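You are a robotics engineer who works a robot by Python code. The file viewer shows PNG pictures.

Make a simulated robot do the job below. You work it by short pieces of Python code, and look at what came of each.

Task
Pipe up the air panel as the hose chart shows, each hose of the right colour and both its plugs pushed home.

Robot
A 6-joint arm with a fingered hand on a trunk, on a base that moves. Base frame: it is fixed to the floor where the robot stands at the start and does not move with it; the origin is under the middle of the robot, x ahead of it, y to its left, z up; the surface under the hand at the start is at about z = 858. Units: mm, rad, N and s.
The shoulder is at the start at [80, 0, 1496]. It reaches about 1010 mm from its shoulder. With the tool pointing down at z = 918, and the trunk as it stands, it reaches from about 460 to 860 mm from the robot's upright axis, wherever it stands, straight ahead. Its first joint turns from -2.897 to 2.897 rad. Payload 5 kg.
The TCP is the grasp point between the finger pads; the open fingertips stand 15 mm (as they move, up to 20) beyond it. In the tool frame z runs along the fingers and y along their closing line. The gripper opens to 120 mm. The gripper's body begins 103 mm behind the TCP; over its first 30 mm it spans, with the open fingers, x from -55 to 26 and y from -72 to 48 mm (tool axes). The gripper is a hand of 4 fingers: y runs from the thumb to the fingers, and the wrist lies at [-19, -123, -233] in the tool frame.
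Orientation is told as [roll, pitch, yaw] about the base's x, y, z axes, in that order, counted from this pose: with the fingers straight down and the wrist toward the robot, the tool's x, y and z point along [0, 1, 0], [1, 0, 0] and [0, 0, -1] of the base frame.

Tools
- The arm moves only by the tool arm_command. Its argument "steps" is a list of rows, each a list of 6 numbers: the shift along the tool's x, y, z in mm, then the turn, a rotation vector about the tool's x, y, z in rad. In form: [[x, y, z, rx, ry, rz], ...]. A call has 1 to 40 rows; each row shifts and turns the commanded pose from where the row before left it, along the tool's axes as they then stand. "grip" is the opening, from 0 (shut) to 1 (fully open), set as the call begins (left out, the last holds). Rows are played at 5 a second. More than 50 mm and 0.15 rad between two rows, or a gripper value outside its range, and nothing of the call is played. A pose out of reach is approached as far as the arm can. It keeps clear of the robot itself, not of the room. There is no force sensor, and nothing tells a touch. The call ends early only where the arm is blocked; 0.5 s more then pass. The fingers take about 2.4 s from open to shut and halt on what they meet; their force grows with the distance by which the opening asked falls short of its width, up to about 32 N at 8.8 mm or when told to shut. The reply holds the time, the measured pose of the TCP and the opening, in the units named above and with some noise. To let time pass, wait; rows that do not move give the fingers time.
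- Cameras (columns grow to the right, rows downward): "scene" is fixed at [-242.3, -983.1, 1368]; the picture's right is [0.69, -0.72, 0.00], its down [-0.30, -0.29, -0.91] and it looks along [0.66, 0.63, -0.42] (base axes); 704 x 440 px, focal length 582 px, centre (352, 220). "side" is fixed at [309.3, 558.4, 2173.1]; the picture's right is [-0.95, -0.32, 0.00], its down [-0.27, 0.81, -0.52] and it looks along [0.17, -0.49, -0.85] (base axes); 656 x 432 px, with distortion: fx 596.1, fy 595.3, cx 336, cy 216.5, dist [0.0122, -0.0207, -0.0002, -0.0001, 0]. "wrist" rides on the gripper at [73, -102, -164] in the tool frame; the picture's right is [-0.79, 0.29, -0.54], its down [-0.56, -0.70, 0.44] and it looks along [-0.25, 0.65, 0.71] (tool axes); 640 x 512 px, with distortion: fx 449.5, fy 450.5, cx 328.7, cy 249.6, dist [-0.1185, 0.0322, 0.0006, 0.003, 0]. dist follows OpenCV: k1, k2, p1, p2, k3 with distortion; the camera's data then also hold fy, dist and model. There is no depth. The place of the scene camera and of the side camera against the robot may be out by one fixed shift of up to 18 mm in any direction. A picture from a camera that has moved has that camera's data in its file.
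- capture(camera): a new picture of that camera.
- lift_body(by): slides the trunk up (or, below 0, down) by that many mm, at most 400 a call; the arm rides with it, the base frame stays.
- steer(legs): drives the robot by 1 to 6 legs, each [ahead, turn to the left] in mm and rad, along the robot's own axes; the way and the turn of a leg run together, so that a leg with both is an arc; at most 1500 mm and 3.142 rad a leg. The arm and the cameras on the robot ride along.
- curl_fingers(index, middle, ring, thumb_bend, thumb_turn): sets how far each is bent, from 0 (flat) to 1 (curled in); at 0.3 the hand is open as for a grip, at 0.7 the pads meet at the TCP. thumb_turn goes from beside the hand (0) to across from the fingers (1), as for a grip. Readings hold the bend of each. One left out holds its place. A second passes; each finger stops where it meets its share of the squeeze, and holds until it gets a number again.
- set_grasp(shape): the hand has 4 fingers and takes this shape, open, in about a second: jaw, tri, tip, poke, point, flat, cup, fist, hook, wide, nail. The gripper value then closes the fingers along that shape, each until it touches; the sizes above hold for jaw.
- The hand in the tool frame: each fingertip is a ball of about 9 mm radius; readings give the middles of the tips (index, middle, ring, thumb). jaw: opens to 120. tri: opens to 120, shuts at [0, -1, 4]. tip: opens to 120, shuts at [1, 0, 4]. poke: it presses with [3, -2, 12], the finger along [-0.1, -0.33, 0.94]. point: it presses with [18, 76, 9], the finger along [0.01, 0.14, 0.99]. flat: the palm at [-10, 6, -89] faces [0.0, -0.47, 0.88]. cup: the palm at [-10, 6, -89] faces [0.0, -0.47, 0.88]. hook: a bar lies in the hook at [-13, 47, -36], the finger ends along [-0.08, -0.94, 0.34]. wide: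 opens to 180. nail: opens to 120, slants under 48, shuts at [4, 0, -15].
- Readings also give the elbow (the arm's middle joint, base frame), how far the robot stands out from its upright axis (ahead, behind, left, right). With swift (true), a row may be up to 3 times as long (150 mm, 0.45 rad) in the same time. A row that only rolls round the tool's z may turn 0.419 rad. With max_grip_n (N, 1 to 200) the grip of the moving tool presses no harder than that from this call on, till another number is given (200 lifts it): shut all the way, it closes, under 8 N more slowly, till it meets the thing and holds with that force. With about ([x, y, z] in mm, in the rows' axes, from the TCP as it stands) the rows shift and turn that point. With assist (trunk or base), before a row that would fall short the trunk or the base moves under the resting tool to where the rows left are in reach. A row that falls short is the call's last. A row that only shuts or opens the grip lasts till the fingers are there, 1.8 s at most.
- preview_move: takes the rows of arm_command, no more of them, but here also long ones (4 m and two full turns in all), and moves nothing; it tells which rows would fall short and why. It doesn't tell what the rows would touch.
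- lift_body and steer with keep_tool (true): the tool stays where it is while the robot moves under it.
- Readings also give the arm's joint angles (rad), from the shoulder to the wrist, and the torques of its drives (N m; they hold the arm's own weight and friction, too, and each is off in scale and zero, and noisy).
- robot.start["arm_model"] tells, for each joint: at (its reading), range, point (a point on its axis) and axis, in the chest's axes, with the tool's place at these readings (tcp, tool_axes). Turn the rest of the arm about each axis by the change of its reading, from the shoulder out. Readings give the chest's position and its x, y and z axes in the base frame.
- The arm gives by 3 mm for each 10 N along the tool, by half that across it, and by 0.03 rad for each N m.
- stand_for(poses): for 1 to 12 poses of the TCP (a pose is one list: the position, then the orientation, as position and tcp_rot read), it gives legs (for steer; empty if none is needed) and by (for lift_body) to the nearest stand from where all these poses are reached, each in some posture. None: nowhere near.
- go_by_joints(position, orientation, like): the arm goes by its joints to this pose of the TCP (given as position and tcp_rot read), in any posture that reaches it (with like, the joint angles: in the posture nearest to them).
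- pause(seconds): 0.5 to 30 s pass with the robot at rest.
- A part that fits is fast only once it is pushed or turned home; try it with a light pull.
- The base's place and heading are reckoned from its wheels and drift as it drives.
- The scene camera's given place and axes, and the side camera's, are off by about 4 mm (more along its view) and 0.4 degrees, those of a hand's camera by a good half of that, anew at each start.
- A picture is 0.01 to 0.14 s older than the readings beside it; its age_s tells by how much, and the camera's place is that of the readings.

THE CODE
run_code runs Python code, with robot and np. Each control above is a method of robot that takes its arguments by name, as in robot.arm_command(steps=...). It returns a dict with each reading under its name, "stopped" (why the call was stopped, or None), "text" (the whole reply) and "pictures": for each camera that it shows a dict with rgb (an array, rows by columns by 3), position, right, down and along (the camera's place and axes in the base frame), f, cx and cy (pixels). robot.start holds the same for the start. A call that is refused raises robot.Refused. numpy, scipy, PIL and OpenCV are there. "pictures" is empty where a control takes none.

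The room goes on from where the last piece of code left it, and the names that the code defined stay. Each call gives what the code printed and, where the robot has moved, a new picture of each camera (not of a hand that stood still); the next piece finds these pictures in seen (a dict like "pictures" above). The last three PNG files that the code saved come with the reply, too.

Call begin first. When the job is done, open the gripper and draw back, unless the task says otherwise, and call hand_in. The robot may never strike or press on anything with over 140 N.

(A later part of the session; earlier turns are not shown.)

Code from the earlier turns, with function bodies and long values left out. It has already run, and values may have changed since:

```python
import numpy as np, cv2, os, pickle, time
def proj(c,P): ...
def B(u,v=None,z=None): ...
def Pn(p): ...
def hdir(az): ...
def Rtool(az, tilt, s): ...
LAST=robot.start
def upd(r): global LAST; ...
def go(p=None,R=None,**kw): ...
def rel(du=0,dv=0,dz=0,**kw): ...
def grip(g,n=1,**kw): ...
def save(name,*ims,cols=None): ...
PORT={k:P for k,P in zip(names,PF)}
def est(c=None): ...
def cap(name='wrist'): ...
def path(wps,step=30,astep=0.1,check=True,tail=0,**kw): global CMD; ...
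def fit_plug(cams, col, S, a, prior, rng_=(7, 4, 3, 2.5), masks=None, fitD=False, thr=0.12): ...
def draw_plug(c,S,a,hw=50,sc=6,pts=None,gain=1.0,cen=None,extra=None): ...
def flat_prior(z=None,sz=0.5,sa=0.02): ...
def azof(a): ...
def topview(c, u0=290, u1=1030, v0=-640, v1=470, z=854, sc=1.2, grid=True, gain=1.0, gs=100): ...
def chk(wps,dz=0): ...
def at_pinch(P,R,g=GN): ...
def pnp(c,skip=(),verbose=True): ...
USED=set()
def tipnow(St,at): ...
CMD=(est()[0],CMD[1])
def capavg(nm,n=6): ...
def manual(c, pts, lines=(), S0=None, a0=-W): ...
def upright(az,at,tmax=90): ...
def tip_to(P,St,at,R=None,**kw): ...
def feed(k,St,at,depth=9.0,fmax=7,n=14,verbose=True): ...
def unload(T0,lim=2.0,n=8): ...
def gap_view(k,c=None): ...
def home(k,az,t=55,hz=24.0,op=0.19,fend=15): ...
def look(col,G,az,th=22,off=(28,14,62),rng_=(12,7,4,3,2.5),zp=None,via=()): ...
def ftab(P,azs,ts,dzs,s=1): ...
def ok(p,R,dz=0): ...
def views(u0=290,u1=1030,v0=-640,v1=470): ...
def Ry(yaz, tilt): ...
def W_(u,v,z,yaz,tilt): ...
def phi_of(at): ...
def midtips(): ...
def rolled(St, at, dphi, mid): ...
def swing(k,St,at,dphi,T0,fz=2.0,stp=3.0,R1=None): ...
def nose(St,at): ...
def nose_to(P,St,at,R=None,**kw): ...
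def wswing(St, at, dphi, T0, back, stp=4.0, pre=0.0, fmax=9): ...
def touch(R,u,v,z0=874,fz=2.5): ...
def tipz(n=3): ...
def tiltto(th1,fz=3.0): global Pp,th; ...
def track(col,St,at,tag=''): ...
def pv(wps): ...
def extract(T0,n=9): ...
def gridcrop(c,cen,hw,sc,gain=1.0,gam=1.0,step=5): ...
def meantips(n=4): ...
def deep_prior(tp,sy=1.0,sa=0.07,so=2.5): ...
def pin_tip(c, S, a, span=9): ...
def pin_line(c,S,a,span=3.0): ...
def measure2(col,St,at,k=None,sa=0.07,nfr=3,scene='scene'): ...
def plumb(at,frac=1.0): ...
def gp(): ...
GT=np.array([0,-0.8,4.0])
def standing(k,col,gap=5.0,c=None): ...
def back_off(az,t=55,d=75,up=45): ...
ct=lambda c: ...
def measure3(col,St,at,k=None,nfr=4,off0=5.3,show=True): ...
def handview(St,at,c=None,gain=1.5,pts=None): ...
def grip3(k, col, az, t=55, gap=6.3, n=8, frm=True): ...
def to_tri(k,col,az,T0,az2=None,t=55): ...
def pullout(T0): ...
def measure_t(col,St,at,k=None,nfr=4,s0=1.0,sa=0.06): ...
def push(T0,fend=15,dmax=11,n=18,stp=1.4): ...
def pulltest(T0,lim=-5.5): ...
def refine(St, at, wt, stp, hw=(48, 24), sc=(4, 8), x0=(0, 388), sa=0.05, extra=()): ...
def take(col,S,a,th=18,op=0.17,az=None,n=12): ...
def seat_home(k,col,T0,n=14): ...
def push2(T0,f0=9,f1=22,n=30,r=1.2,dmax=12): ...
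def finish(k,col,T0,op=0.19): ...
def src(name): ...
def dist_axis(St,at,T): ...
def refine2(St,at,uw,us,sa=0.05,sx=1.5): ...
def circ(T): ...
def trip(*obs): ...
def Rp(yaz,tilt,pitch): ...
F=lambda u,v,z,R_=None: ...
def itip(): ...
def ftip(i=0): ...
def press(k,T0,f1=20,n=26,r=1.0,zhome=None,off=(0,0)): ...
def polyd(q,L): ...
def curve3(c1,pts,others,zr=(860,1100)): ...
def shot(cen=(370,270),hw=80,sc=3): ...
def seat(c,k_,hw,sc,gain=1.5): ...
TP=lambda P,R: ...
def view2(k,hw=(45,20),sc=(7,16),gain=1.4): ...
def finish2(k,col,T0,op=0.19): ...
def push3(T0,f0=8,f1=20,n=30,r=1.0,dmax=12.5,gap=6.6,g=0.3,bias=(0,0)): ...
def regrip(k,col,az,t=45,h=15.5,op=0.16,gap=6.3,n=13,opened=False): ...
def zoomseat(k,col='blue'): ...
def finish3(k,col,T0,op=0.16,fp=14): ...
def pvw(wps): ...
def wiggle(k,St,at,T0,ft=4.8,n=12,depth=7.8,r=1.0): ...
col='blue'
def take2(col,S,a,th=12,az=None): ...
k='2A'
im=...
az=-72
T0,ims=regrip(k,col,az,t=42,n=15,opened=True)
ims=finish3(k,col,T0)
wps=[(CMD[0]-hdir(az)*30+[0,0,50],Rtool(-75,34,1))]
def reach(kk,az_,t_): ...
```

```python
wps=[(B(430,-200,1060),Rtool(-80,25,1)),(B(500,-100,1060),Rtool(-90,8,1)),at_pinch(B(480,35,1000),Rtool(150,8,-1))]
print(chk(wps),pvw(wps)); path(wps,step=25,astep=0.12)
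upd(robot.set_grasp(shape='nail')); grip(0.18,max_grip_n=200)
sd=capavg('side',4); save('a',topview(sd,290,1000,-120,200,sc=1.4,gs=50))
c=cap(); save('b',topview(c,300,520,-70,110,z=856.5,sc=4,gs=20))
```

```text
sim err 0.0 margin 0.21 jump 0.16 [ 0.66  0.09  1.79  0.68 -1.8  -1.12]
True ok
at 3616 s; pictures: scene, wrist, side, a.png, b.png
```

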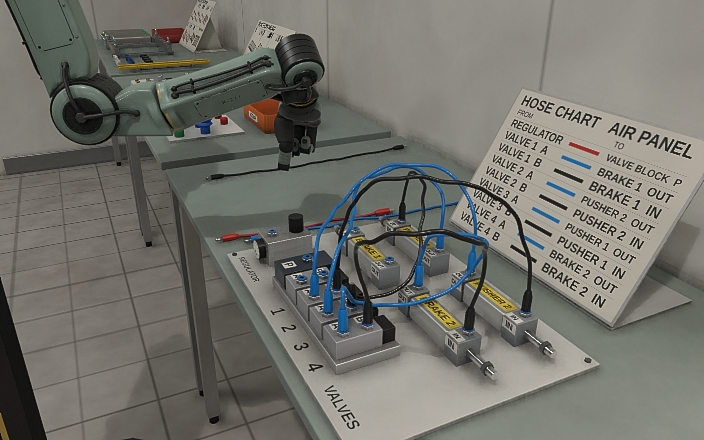

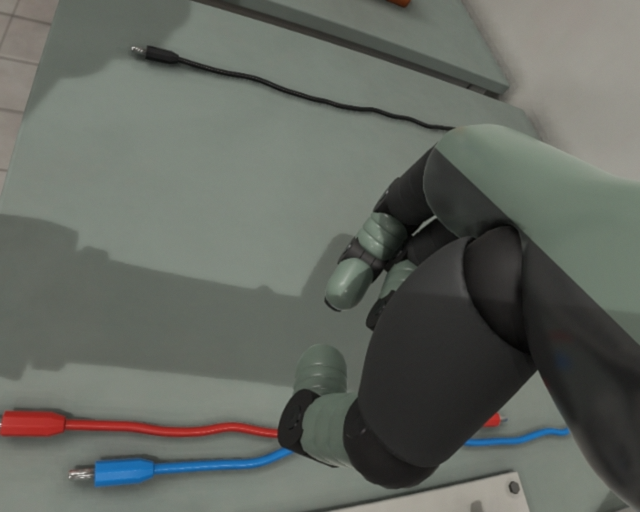

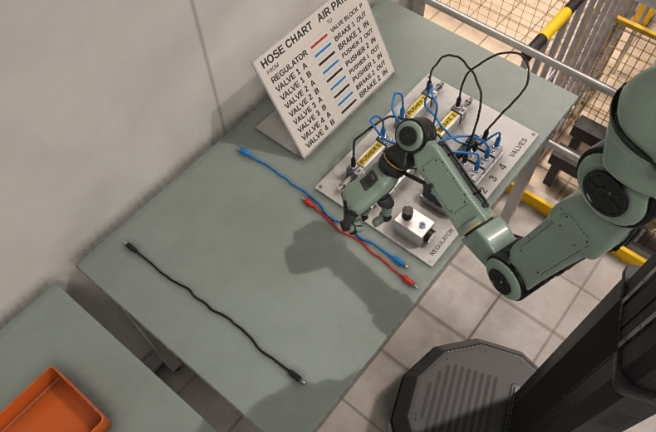

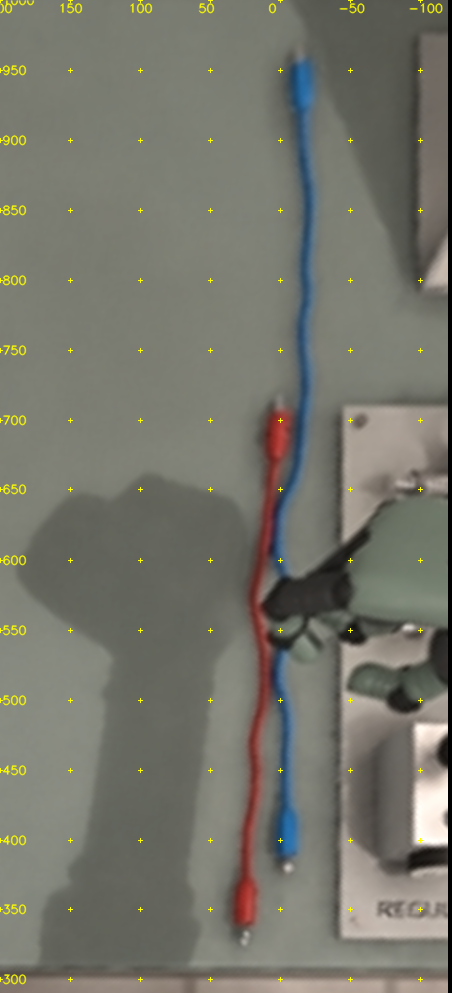

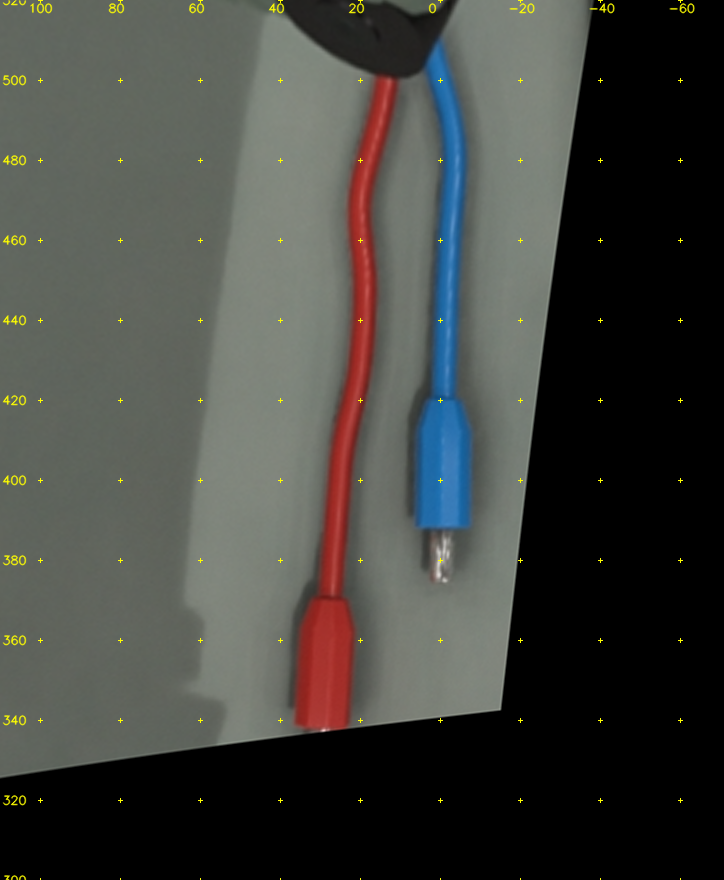

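```python
col='blue'
grip(0.15,max_grip_n=200)
G=B(401,-0.5,856.5)
S,a,im,c=look(col,G,180,th=17); save('a',im)
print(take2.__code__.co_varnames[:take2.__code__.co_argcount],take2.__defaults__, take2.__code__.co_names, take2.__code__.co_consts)
```

```text
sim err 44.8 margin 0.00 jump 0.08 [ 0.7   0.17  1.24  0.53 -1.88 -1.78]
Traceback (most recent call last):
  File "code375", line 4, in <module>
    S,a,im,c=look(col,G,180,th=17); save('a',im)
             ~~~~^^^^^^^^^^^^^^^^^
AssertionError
at 3617 s; pictures: scene, wrist, side
```

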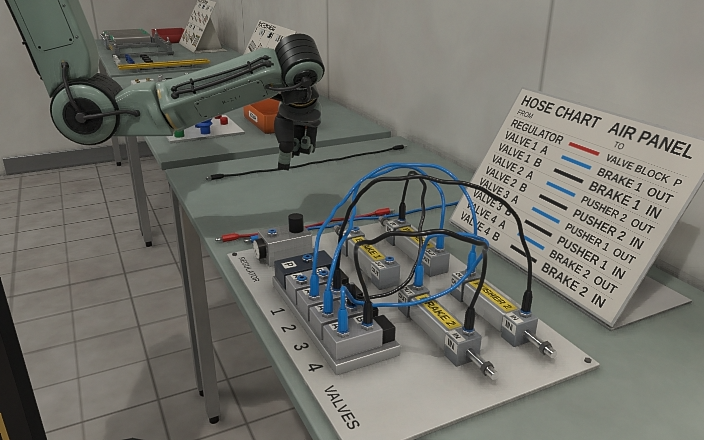

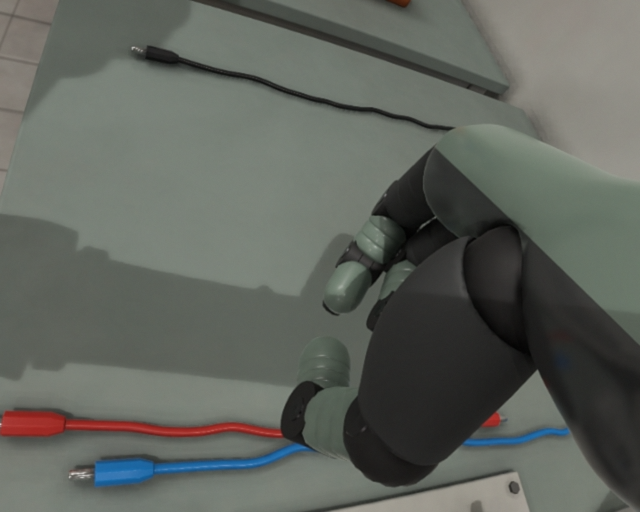

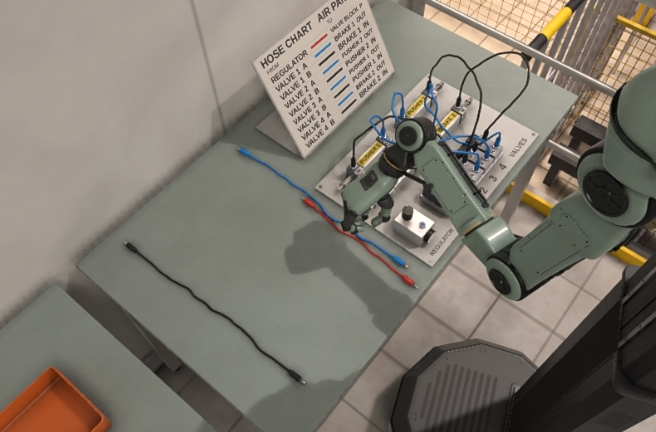

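```python
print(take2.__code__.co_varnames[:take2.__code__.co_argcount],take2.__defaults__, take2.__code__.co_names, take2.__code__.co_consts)
for az_ in (180,172,165):
    for th_ in (6,10,14,17):
        R_=Rtool(az_,th_,-1); p_=G-R_@np.array((20,14,50.))
        print(az_,th_,end=' '); chk([(p_,R_),at_pinch(G+[0,0,4],R_),at_pinch(G+[0,0,25],R_)])
```

```text
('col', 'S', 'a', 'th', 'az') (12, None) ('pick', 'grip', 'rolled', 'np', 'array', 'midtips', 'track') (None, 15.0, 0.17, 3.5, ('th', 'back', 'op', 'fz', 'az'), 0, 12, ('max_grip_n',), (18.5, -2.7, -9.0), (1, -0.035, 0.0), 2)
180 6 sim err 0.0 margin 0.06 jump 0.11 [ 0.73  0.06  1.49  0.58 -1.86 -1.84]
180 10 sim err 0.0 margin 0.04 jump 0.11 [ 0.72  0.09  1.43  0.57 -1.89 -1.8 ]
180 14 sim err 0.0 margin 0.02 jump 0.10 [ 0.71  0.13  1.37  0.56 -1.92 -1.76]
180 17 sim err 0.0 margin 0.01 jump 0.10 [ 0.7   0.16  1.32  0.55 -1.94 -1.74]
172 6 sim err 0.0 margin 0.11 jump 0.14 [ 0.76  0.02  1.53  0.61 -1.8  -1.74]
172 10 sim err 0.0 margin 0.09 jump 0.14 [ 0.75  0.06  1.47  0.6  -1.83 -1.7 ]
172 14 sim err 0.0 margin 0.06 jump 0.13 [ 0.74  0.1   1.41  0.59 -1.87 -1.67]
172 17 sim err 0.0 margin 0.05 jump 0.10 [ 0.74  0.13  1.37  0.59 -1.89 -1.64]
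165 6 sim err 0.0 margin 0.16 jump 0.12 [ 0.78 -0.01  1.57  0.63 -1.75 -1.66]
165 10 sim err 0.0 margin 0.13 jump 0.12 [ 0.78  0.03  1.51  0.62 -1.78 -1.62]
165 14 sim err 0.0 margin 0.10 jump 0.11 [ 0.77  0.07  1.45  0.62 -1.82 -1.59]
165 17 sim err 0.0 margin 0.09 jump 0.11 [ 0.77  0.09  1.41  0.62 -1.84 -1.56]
at 3617 s; pictures: none, as the robot has not moved
```

```python
R_=Rtool(175,14,-1); p_=G-R_@np.array((24,14,48.))
wps=[(p_,R_)]; assert chk(wps); path(wps,step=18,tail=2)
c=cap(); S,a,inf=fit_plug([c],col,G+hdir(180)*13,hdir(180),flat_prior(),rng_=(12,7,4,3,2.5)); print('plug',Pn(S),round(azof(a),1),inf['n'],inf['of'],inf['rms'])
save('a',draw_plug(c,S,a,70,4,inf['pts'][0]))
```

```text
sim err 0.0 margin 0.06 jump 0.11 [ 0.74  0.2   1.38  0.59 -1.95 -1.67]
plug [388.03  -0.66 856.46] 179.2 76 76 0.23
at 3619 s; pictures: scene, wrist, side, a.png
```

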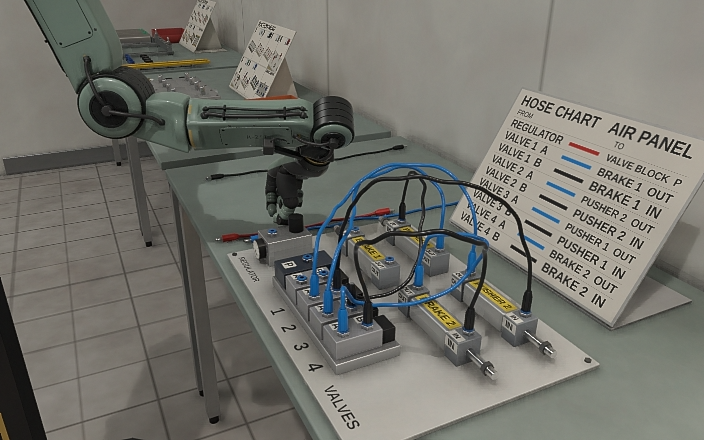

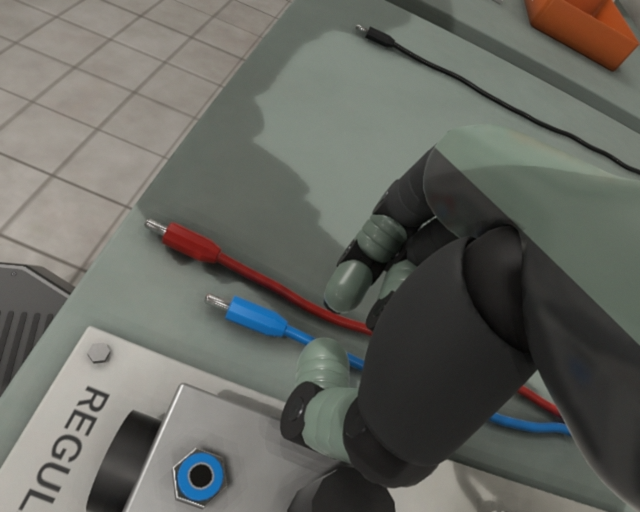

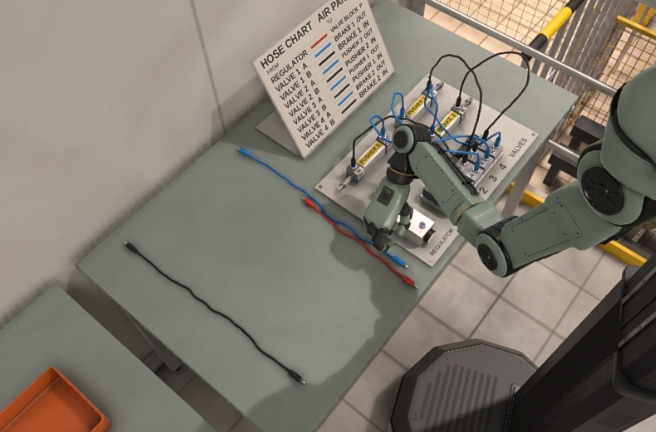

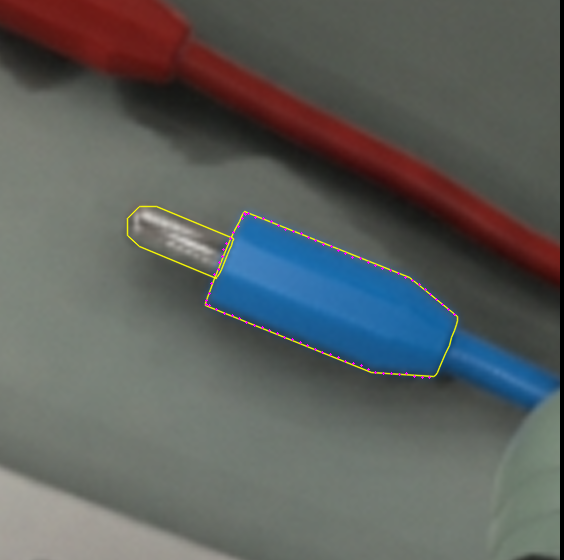

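```python
St,at,ims=take2(col,S,a,th=14,az=176); save('a',*ims)
```

```text
down: pinch-plug [1.05 1.01 7.49] F [-0.44  3.82  7.26]
w 9.7 F [1.96 2.2  3.13]
 t3635.0 n51 rms0.34 S [16.74  0.91 -6.16] phi 14.3 yaw -1.2 grip 14.5 off [-1.68 -0.42  6.52] w 7.0
at 3635 s; pictures: scene, wrist, side, a.png
```

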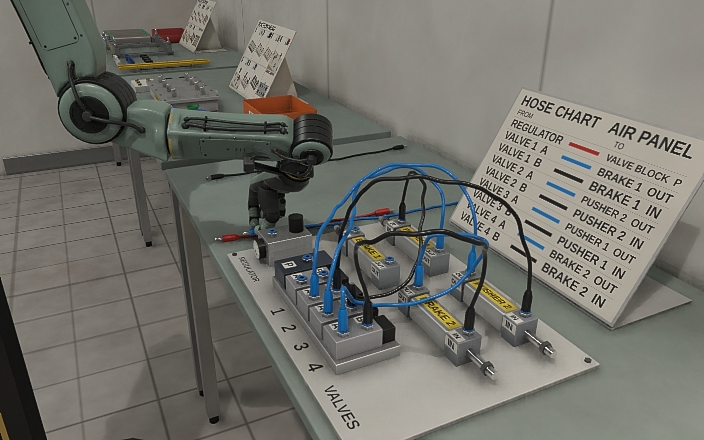

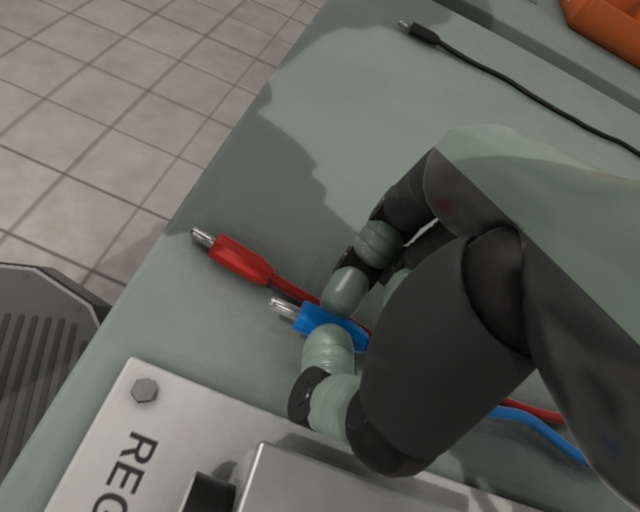

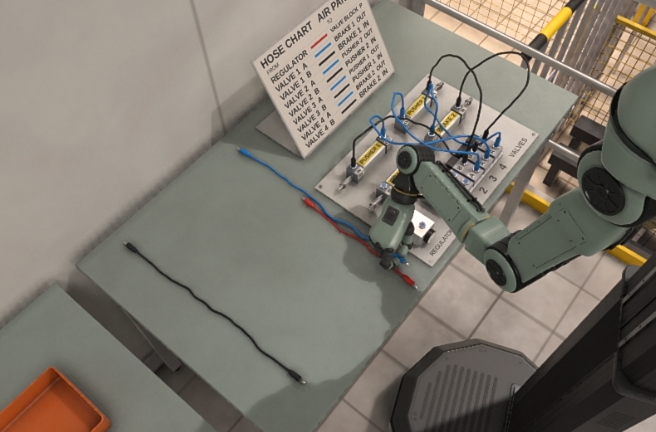

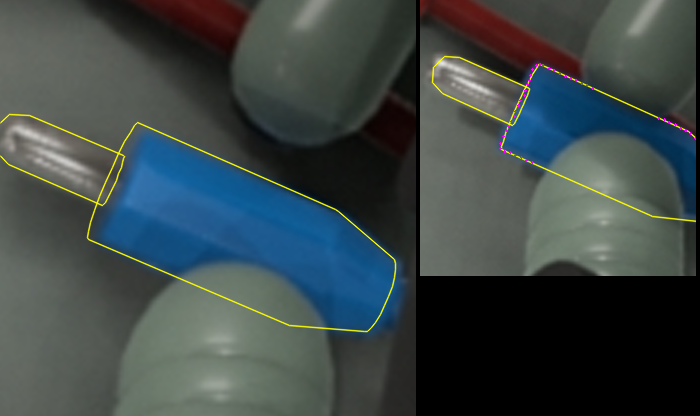

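```python
ims=[]
for w in [W_(415,25,925,84,-12),W_(455,70,975,55,-8)]:
    print(pvw([w])); path([w],step=12,astep=0.08,tail=1); St,at,im=track(col,St,at); ims.append(im)
save('a',*ims)
```

```text
ok
 t3636.4 n51 rms0.52 S [17.27  0.72 -6.46] phi 14.1 yaw -0.9 grip 14.3 off [-1.64 -0.31  6.54] w 7.2
ok
 t3638.2 n51 rms0.53 S [17.17  0.69 -6.64] phi 13.2 yaw -1.1 grip 14.1 off [-1.56 -0.3   6.62] w 7.2
at 3638 s; pictures: scene, wrist, side, a.png
```

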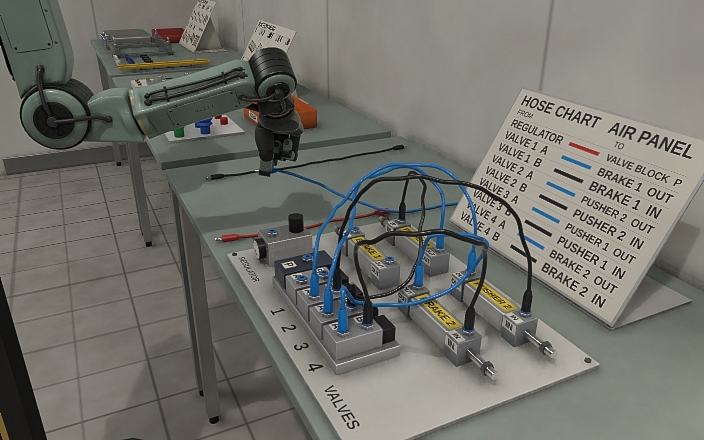

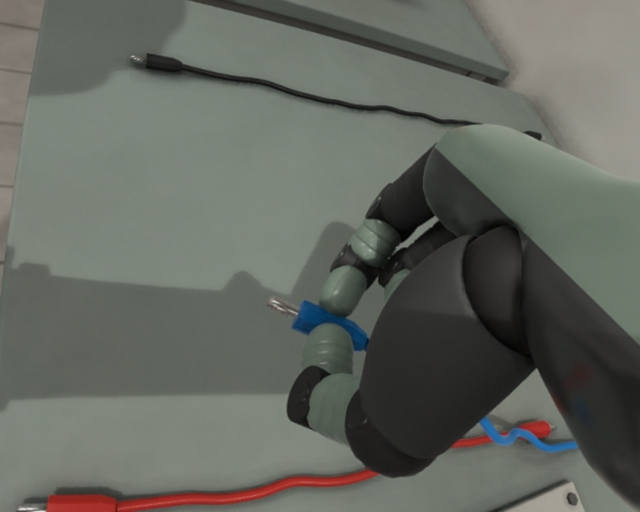

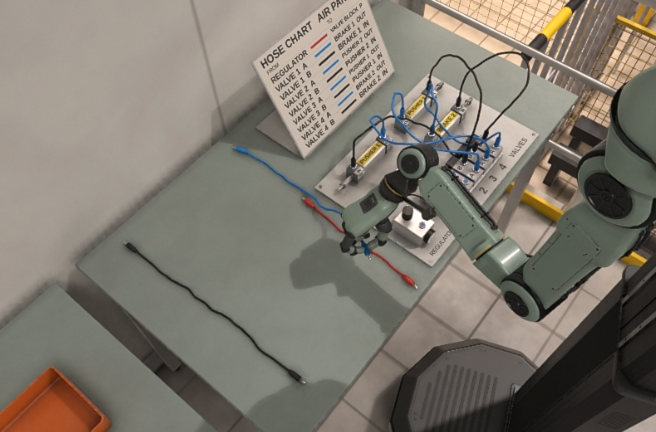

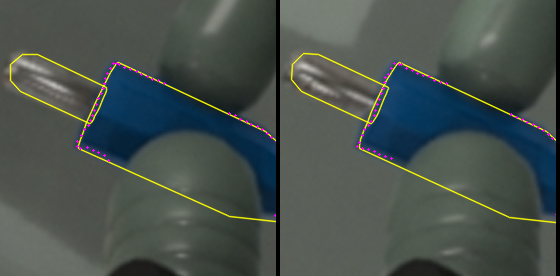

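```python
ims=[]
wl=[W_(485,80,990,22,8),W_(495,45,998,10,42),W_(515,-40,1000,4,68)]
print(pvw(wl))
for w in wl:
    path([w],step=16,astep=0.09,tail=1); St,at,im=track(col,St,at); ims.append(im)
k='B1IN'; az=-90
R=upright(az,at,82)
wps=[TP(PORT[k]+[0,0,45],R)]
assert chk(wps); path(wps,step=15,astep=0.07,tail=1)
St,at,im0=track(col,St,at)
tip_to(PORT[k]+[0,0,14],St,at,step=10,tail=2)
cw=capavg('wrist',2); cs=capavg('scene',5)
save('a',*ims,im0); save('b',gridcrop(cw,(295,322),45,8,step=10,gain=1.7,gam=0.8),gridcrop(cs,proj(cs,PORT[k]+[0,0,28])[0],20,18,step=5,gain=1.3))
```

```text
ok
 t3640.3 n51 rms0.56 S [16.92  0.7  -6.58] phi 13.3 yaw -1.0 grip 13.8 off [-1.59 -0.31  6.72] w 7.2
 t3642.2 n50 rms0.61 S [16.17  0.48 -6.78] phi 10.2 yaw -1.2 grip 13.6 off [-1.29 -0.44  7.12] w 6.4
 t3644.0 n52 rms0.64 S [16.75  0.03 -6.3 ] phi 18.5 yaw -2.1 grip 15.2 off [-1.76 -0.6   5.2 ] w 6.4
sim err 0.0 margin 0.86 jump 0.06 [ 0.23 -0.05  1.53 -1.36 -1.01  0.19]
 t3646.0 n50 rms0.48 S [16.37  0.4  -6.28] phi 12.0 yaw -1.2 grip 14.2 off [-1.52 -0.5   7.1 ] w 6.4
at 3647 s; pictures: scene, wrist, side, a.png, b.png
```

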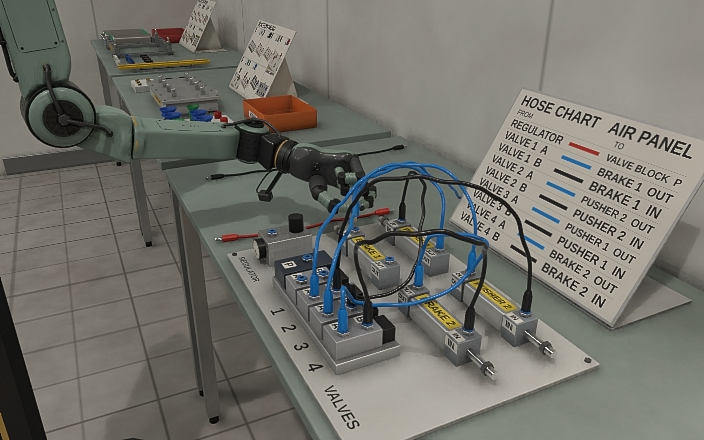

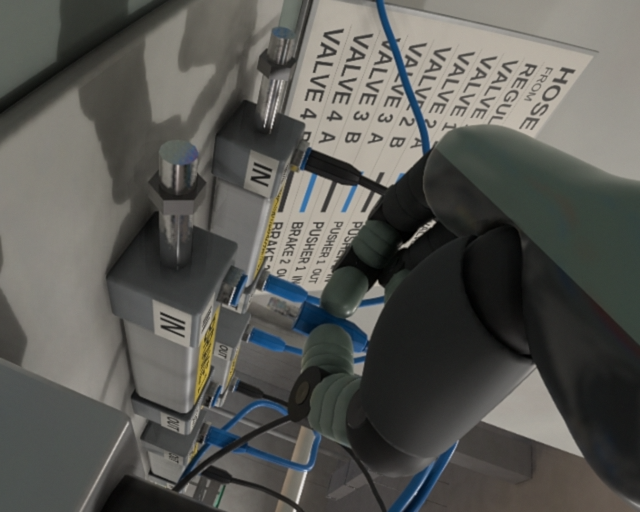

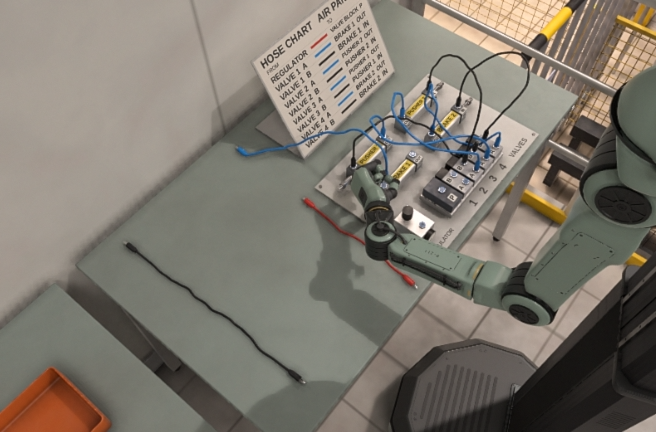

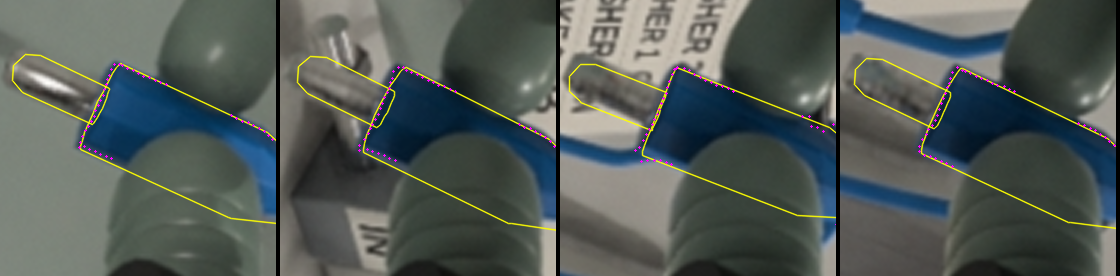

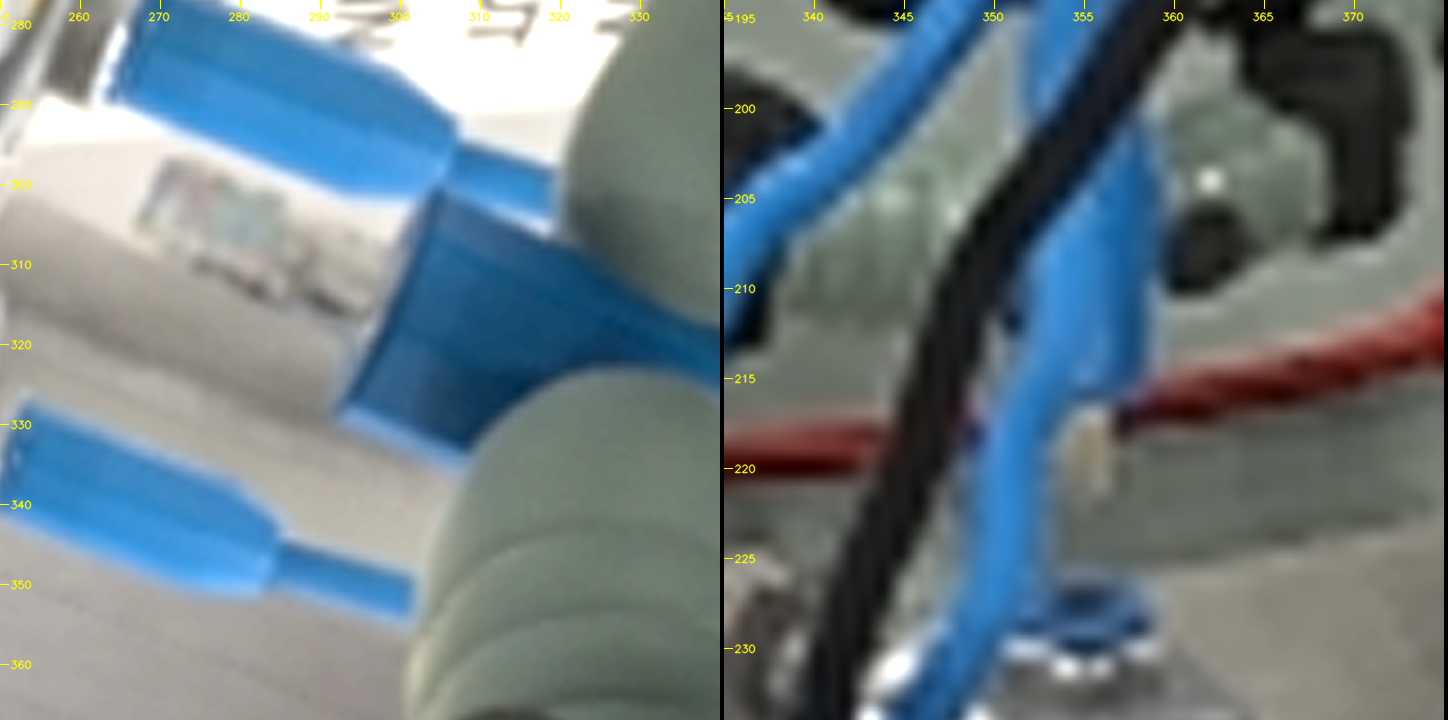

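```python
cwp=pnp(cw); p,_=cwp['est']
St,at,S,a=manual(cwp,[(cwp,15.2,(268,301.5)),(cs,15.2,(355,222.7)),(cwp,0,(298.5,314.5)),(cs,0,(355,215.5))],[(cwp,(330,328.3)),(cs,(355.4,203))],S0=p)
print('tip-port',Pn(S+a*14-PORT[k]),'axis',Pn(a))
tip_to(PORT[k]+[0,0,3.5],St,at,plumb(at,.6),step=5,astep=0.04,tail=2,check=False)
save('a',*view2(k)); p,R=est(); print('cam',Pn(p+R@np.array([73,-102,-164.])))
```

```text
pnp: none
res [-0.9 -0.4  0.2 -0.3  0.6  0.5  0.3 -0.5  0.1 -0. ]
manual S [16.77  0.59 -6.16] phi 16.4 yaw -1.0 grip 15.1 off [-1.74 -0.33  5.89] w 6.4
tip-port [-0.17 -1.15 13.53] axis [ 0.02  0.03 -1.  ]
tip-port [0.29 0.2  3.25] axis [ 0.01  0.01 -1.  ]
cam [447.55  31.8  913.68]
at 3649 s; pictures: scene, wrist, side, a.png
```

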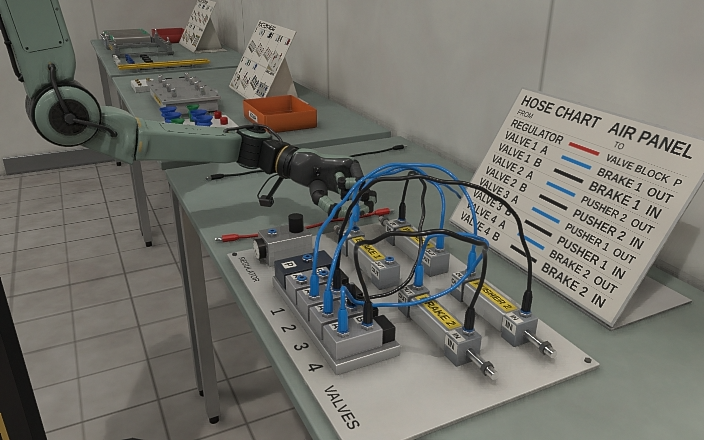

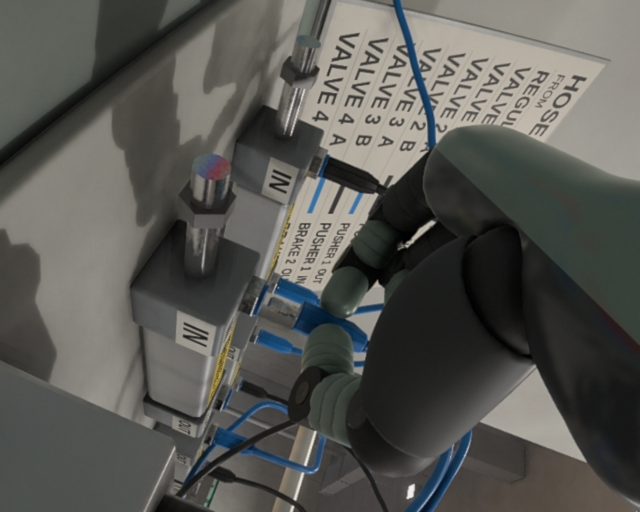

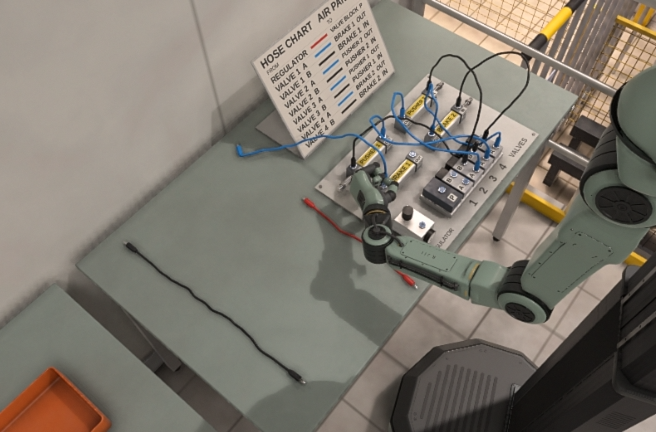

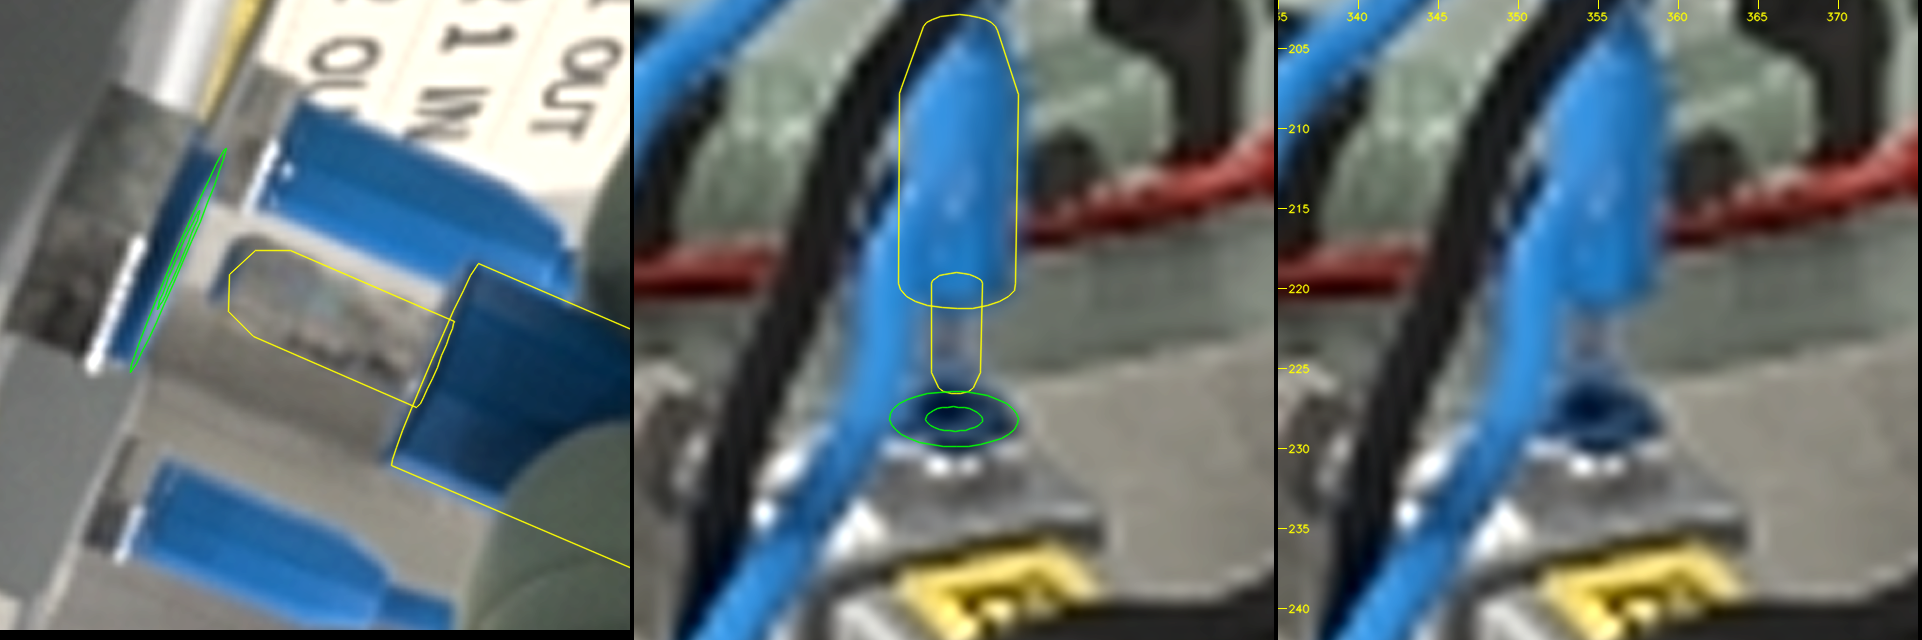

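```python
z,f,T0=feed(k,St,at,depth=7.8,fmax=5.5)
if z>-7.0: z=wiggle(k,St,at,T0)
v=view2(k); save('b',*v)
assert z<-6.5
St,at,T0,ims=to_tri(k,col,az,T0,az2=-95,t=53); save('a',*ims)
```

```text
feed z:F 2.1:-0.2 0.4:-0.3 -1.5:-0.2 -2.5:2.3 -4.3:3.8 -5.4:2.3 -6.7:2.4 -7.5:3.8 -8.4:6.2 last F [-0.8   1.17  6.15] xy [0.16 0.31]
tip-port [ 0.24  0.53 -8.43] axis [ 0.01  0.01 -1.  ]
standing B1IN gap 5.6 lean [-0.    0.02] n 83 rms 0.73
grip3 w 8.3 [[10.7, 10.9, 4.9], [-11.2, 12.3, 4.0], [-33.2, -7.3, -76.0], [0.0, -16.7, 3.2]] St [10.3  -1.08 11.72]
at 3680 s; pictures: scene, wrist, side, b.png, a.png
```

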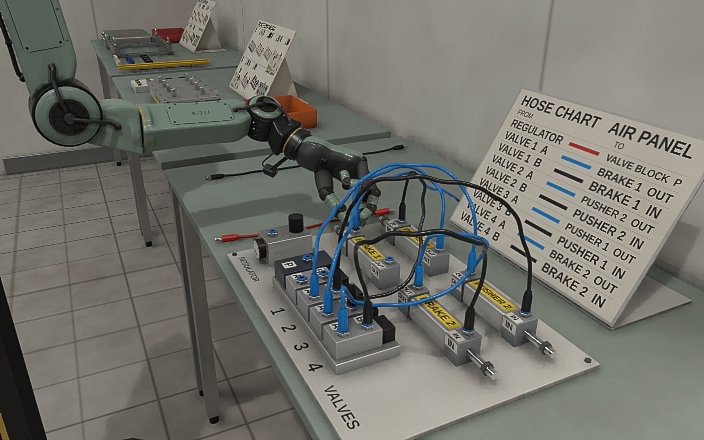

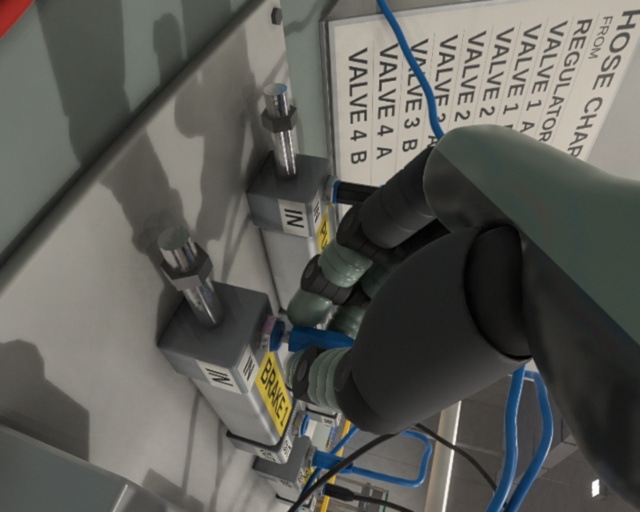

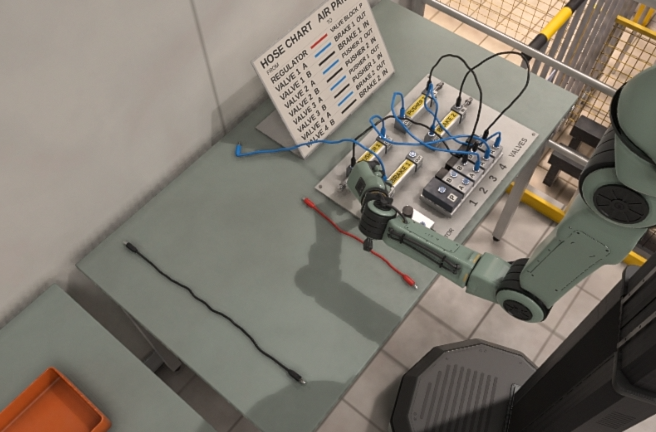

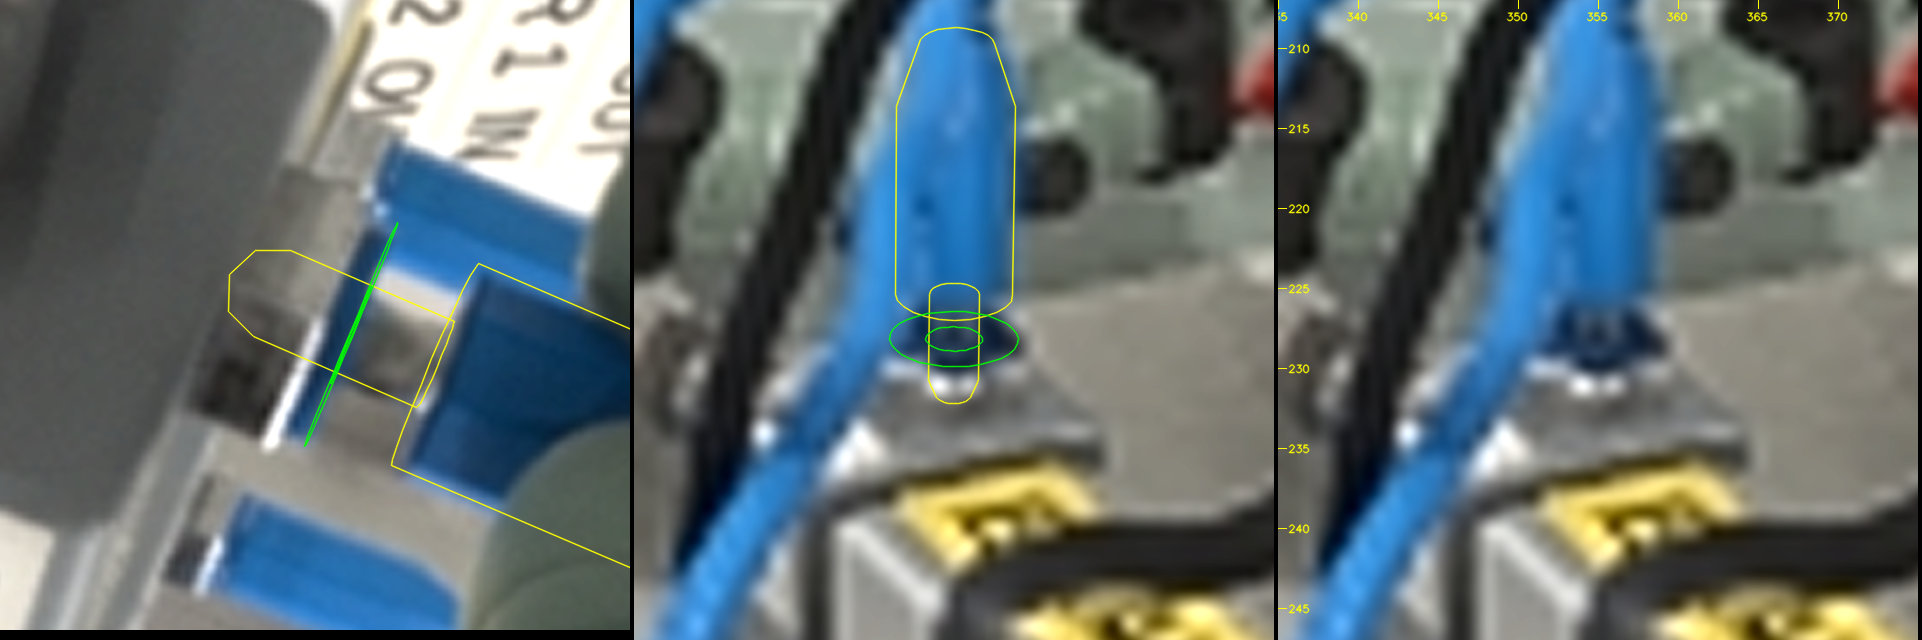

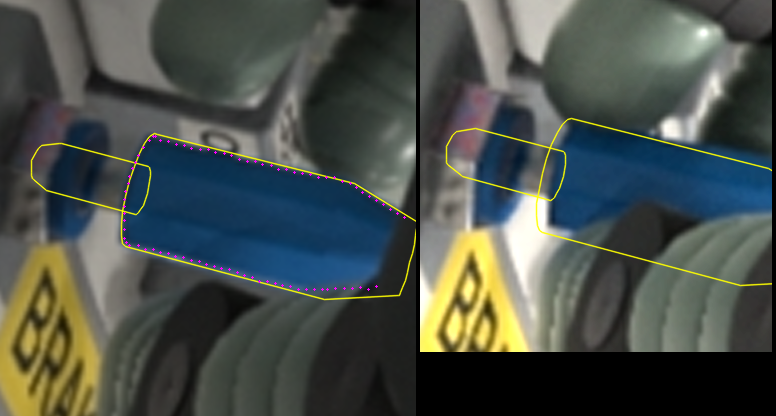

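```python
pullout(T0)
k='B1OUT'; az=-101; R=Rtool(az,48,1)
wps=[TP(PORT['B1IN']+B(0,-20,34),R),TP(PORT[k]+B(0,25,30),R),TP(PORT[k]+[0,0,22],R)]
assert chk(wps); path(wps,step=10,astep=0.06,tail=2)
cw=capavg('wrist',2); cs=capavg('scene',5); print(LAST['gripper_width'],LAST['fingertips']); p,R_=est(); print('cam',Pn(p+R_@np.array([73,-102,-164.])))
save('a',gridcrop(cw,(300,335),45,8,step=10,gain=1.7,gam=0.8),gridcrop(cs,proj(cs,PORT[k]+[0,0,32])[0],24,15,step=5,gain=1.3))
```

```text
out 0.7:-4.5 2.7:-3.1 5.7:0.8 7.2:-1.0 8.9:-0.8 10.0:-0.6
sim err 0.0 margin 0.87 jump 0.07 [ 0.63  0.05  1.59 -0.74 -0.91 -0.15]
3.8 [[12.6, 9.7, 5.1], [-11.4, 11.9, 4.8], [-32.8, -4.5, -77.6], [-1.2, -15.4, 3.9]]
cam [ 482.81  -79.3  1012.83]
at 3693 s; pictures: scene, wrist, side, a.png
```

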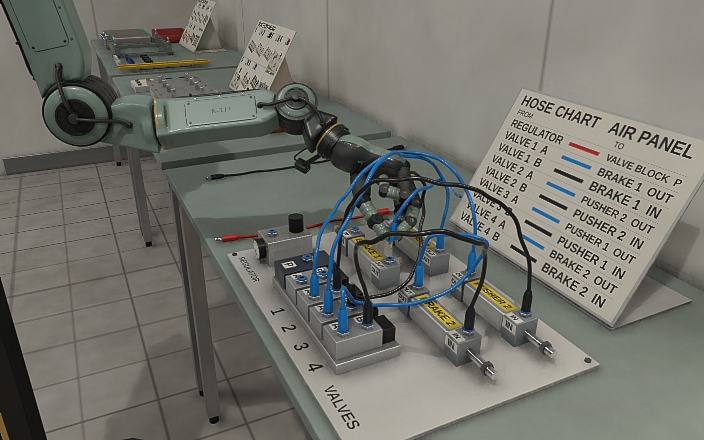

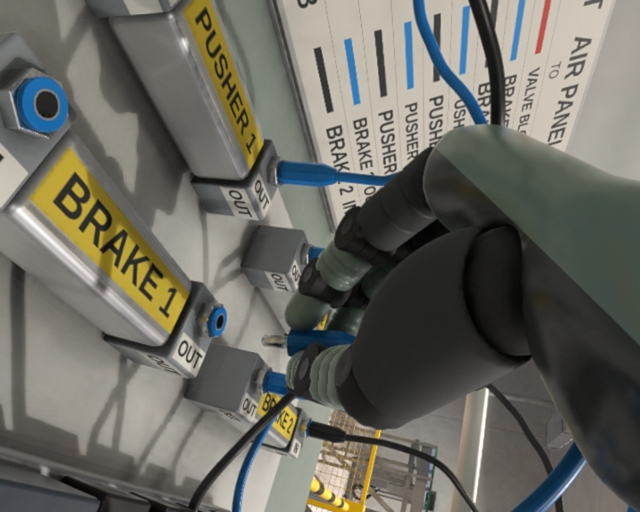

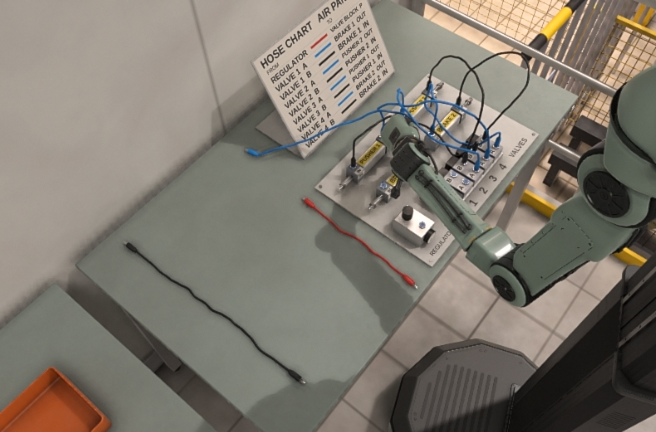

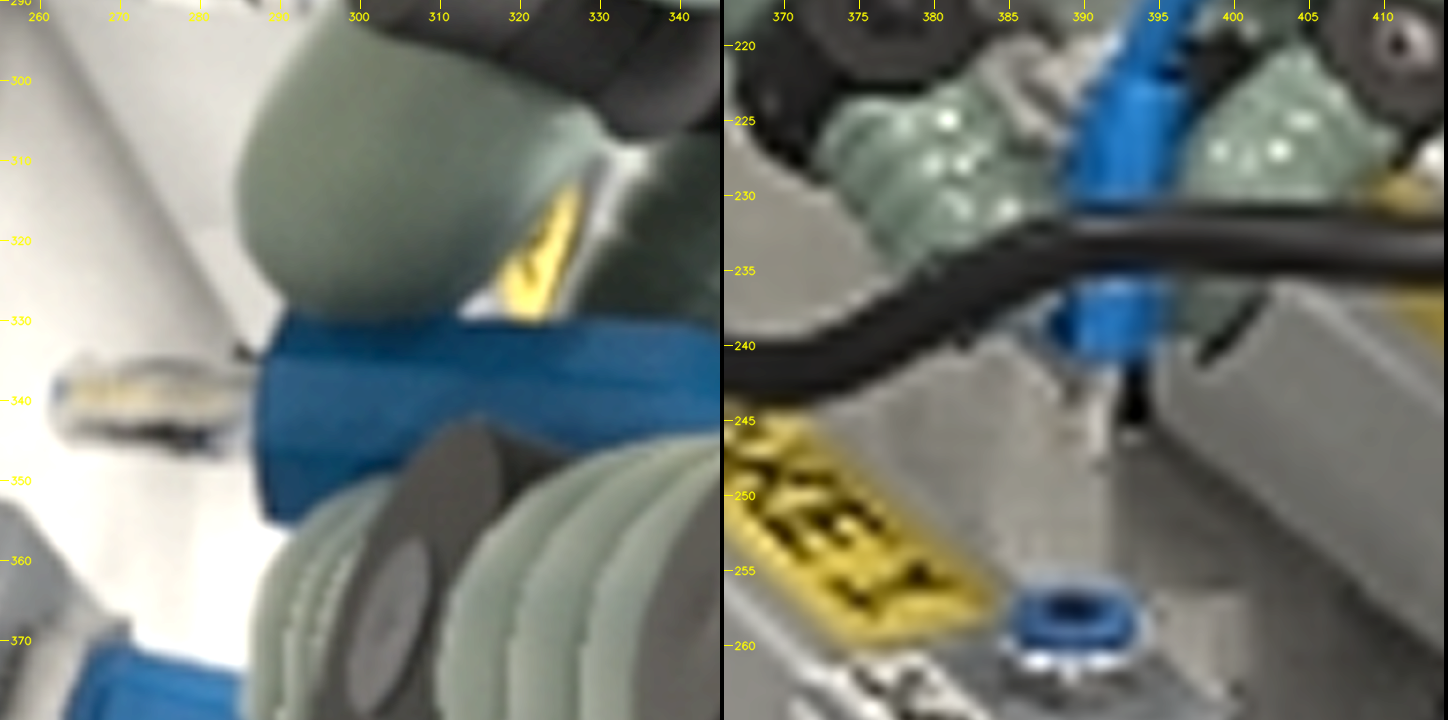

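```python
cwp=pnp(cw); p,_=cwp['est']
St,at,S,a=manual(cwp,[(cwp,15.2,(262.3,340)),(cs,15.2,(390.1,247.8)),(cwp,0,(290.5,342.3)),(cs,0,(391,239.6)),(cs,-32,(393.8,222))],[(cwp,(330,344.2))],S0=p)
print('tip-port',Pn(S+a*14-PORT[k]),'axis',Pn(a))
tip_to(PORT[k]+[0,0,5],St,at,plumb(at,.8),step=5,astep=0.04,tail=2,check=False)
e=Pn(PORT[k]+[0,0,4]-tipnow(St,at)); rel(*e,check=False,tail=1)
save('a',*view2(k))
```

```text
pnp ['B1IN', 'B1OUT'] shift [0.48 0.15 0.14] res 0.02
res [-0.8  0.1  0.1  0.5  0.8 -0.3  0.3  0.2 -0.3 -0.5 -0.1]
manual S [ 8.37 -1.69 13.45] phi 45.9 yaw -6.2 grip 8.1 off [-3.    1.15  3.08] w 3.8
tip-port [-2.46 -5.97 23.07] axis [-0.12 -0.05 -0.99]
tip-port [ 0.57 -0.22  4.08] axis [-0.02 -0.01 -1.  ]
at 3694 s; pictures: scene, wrist, side, a.png
```

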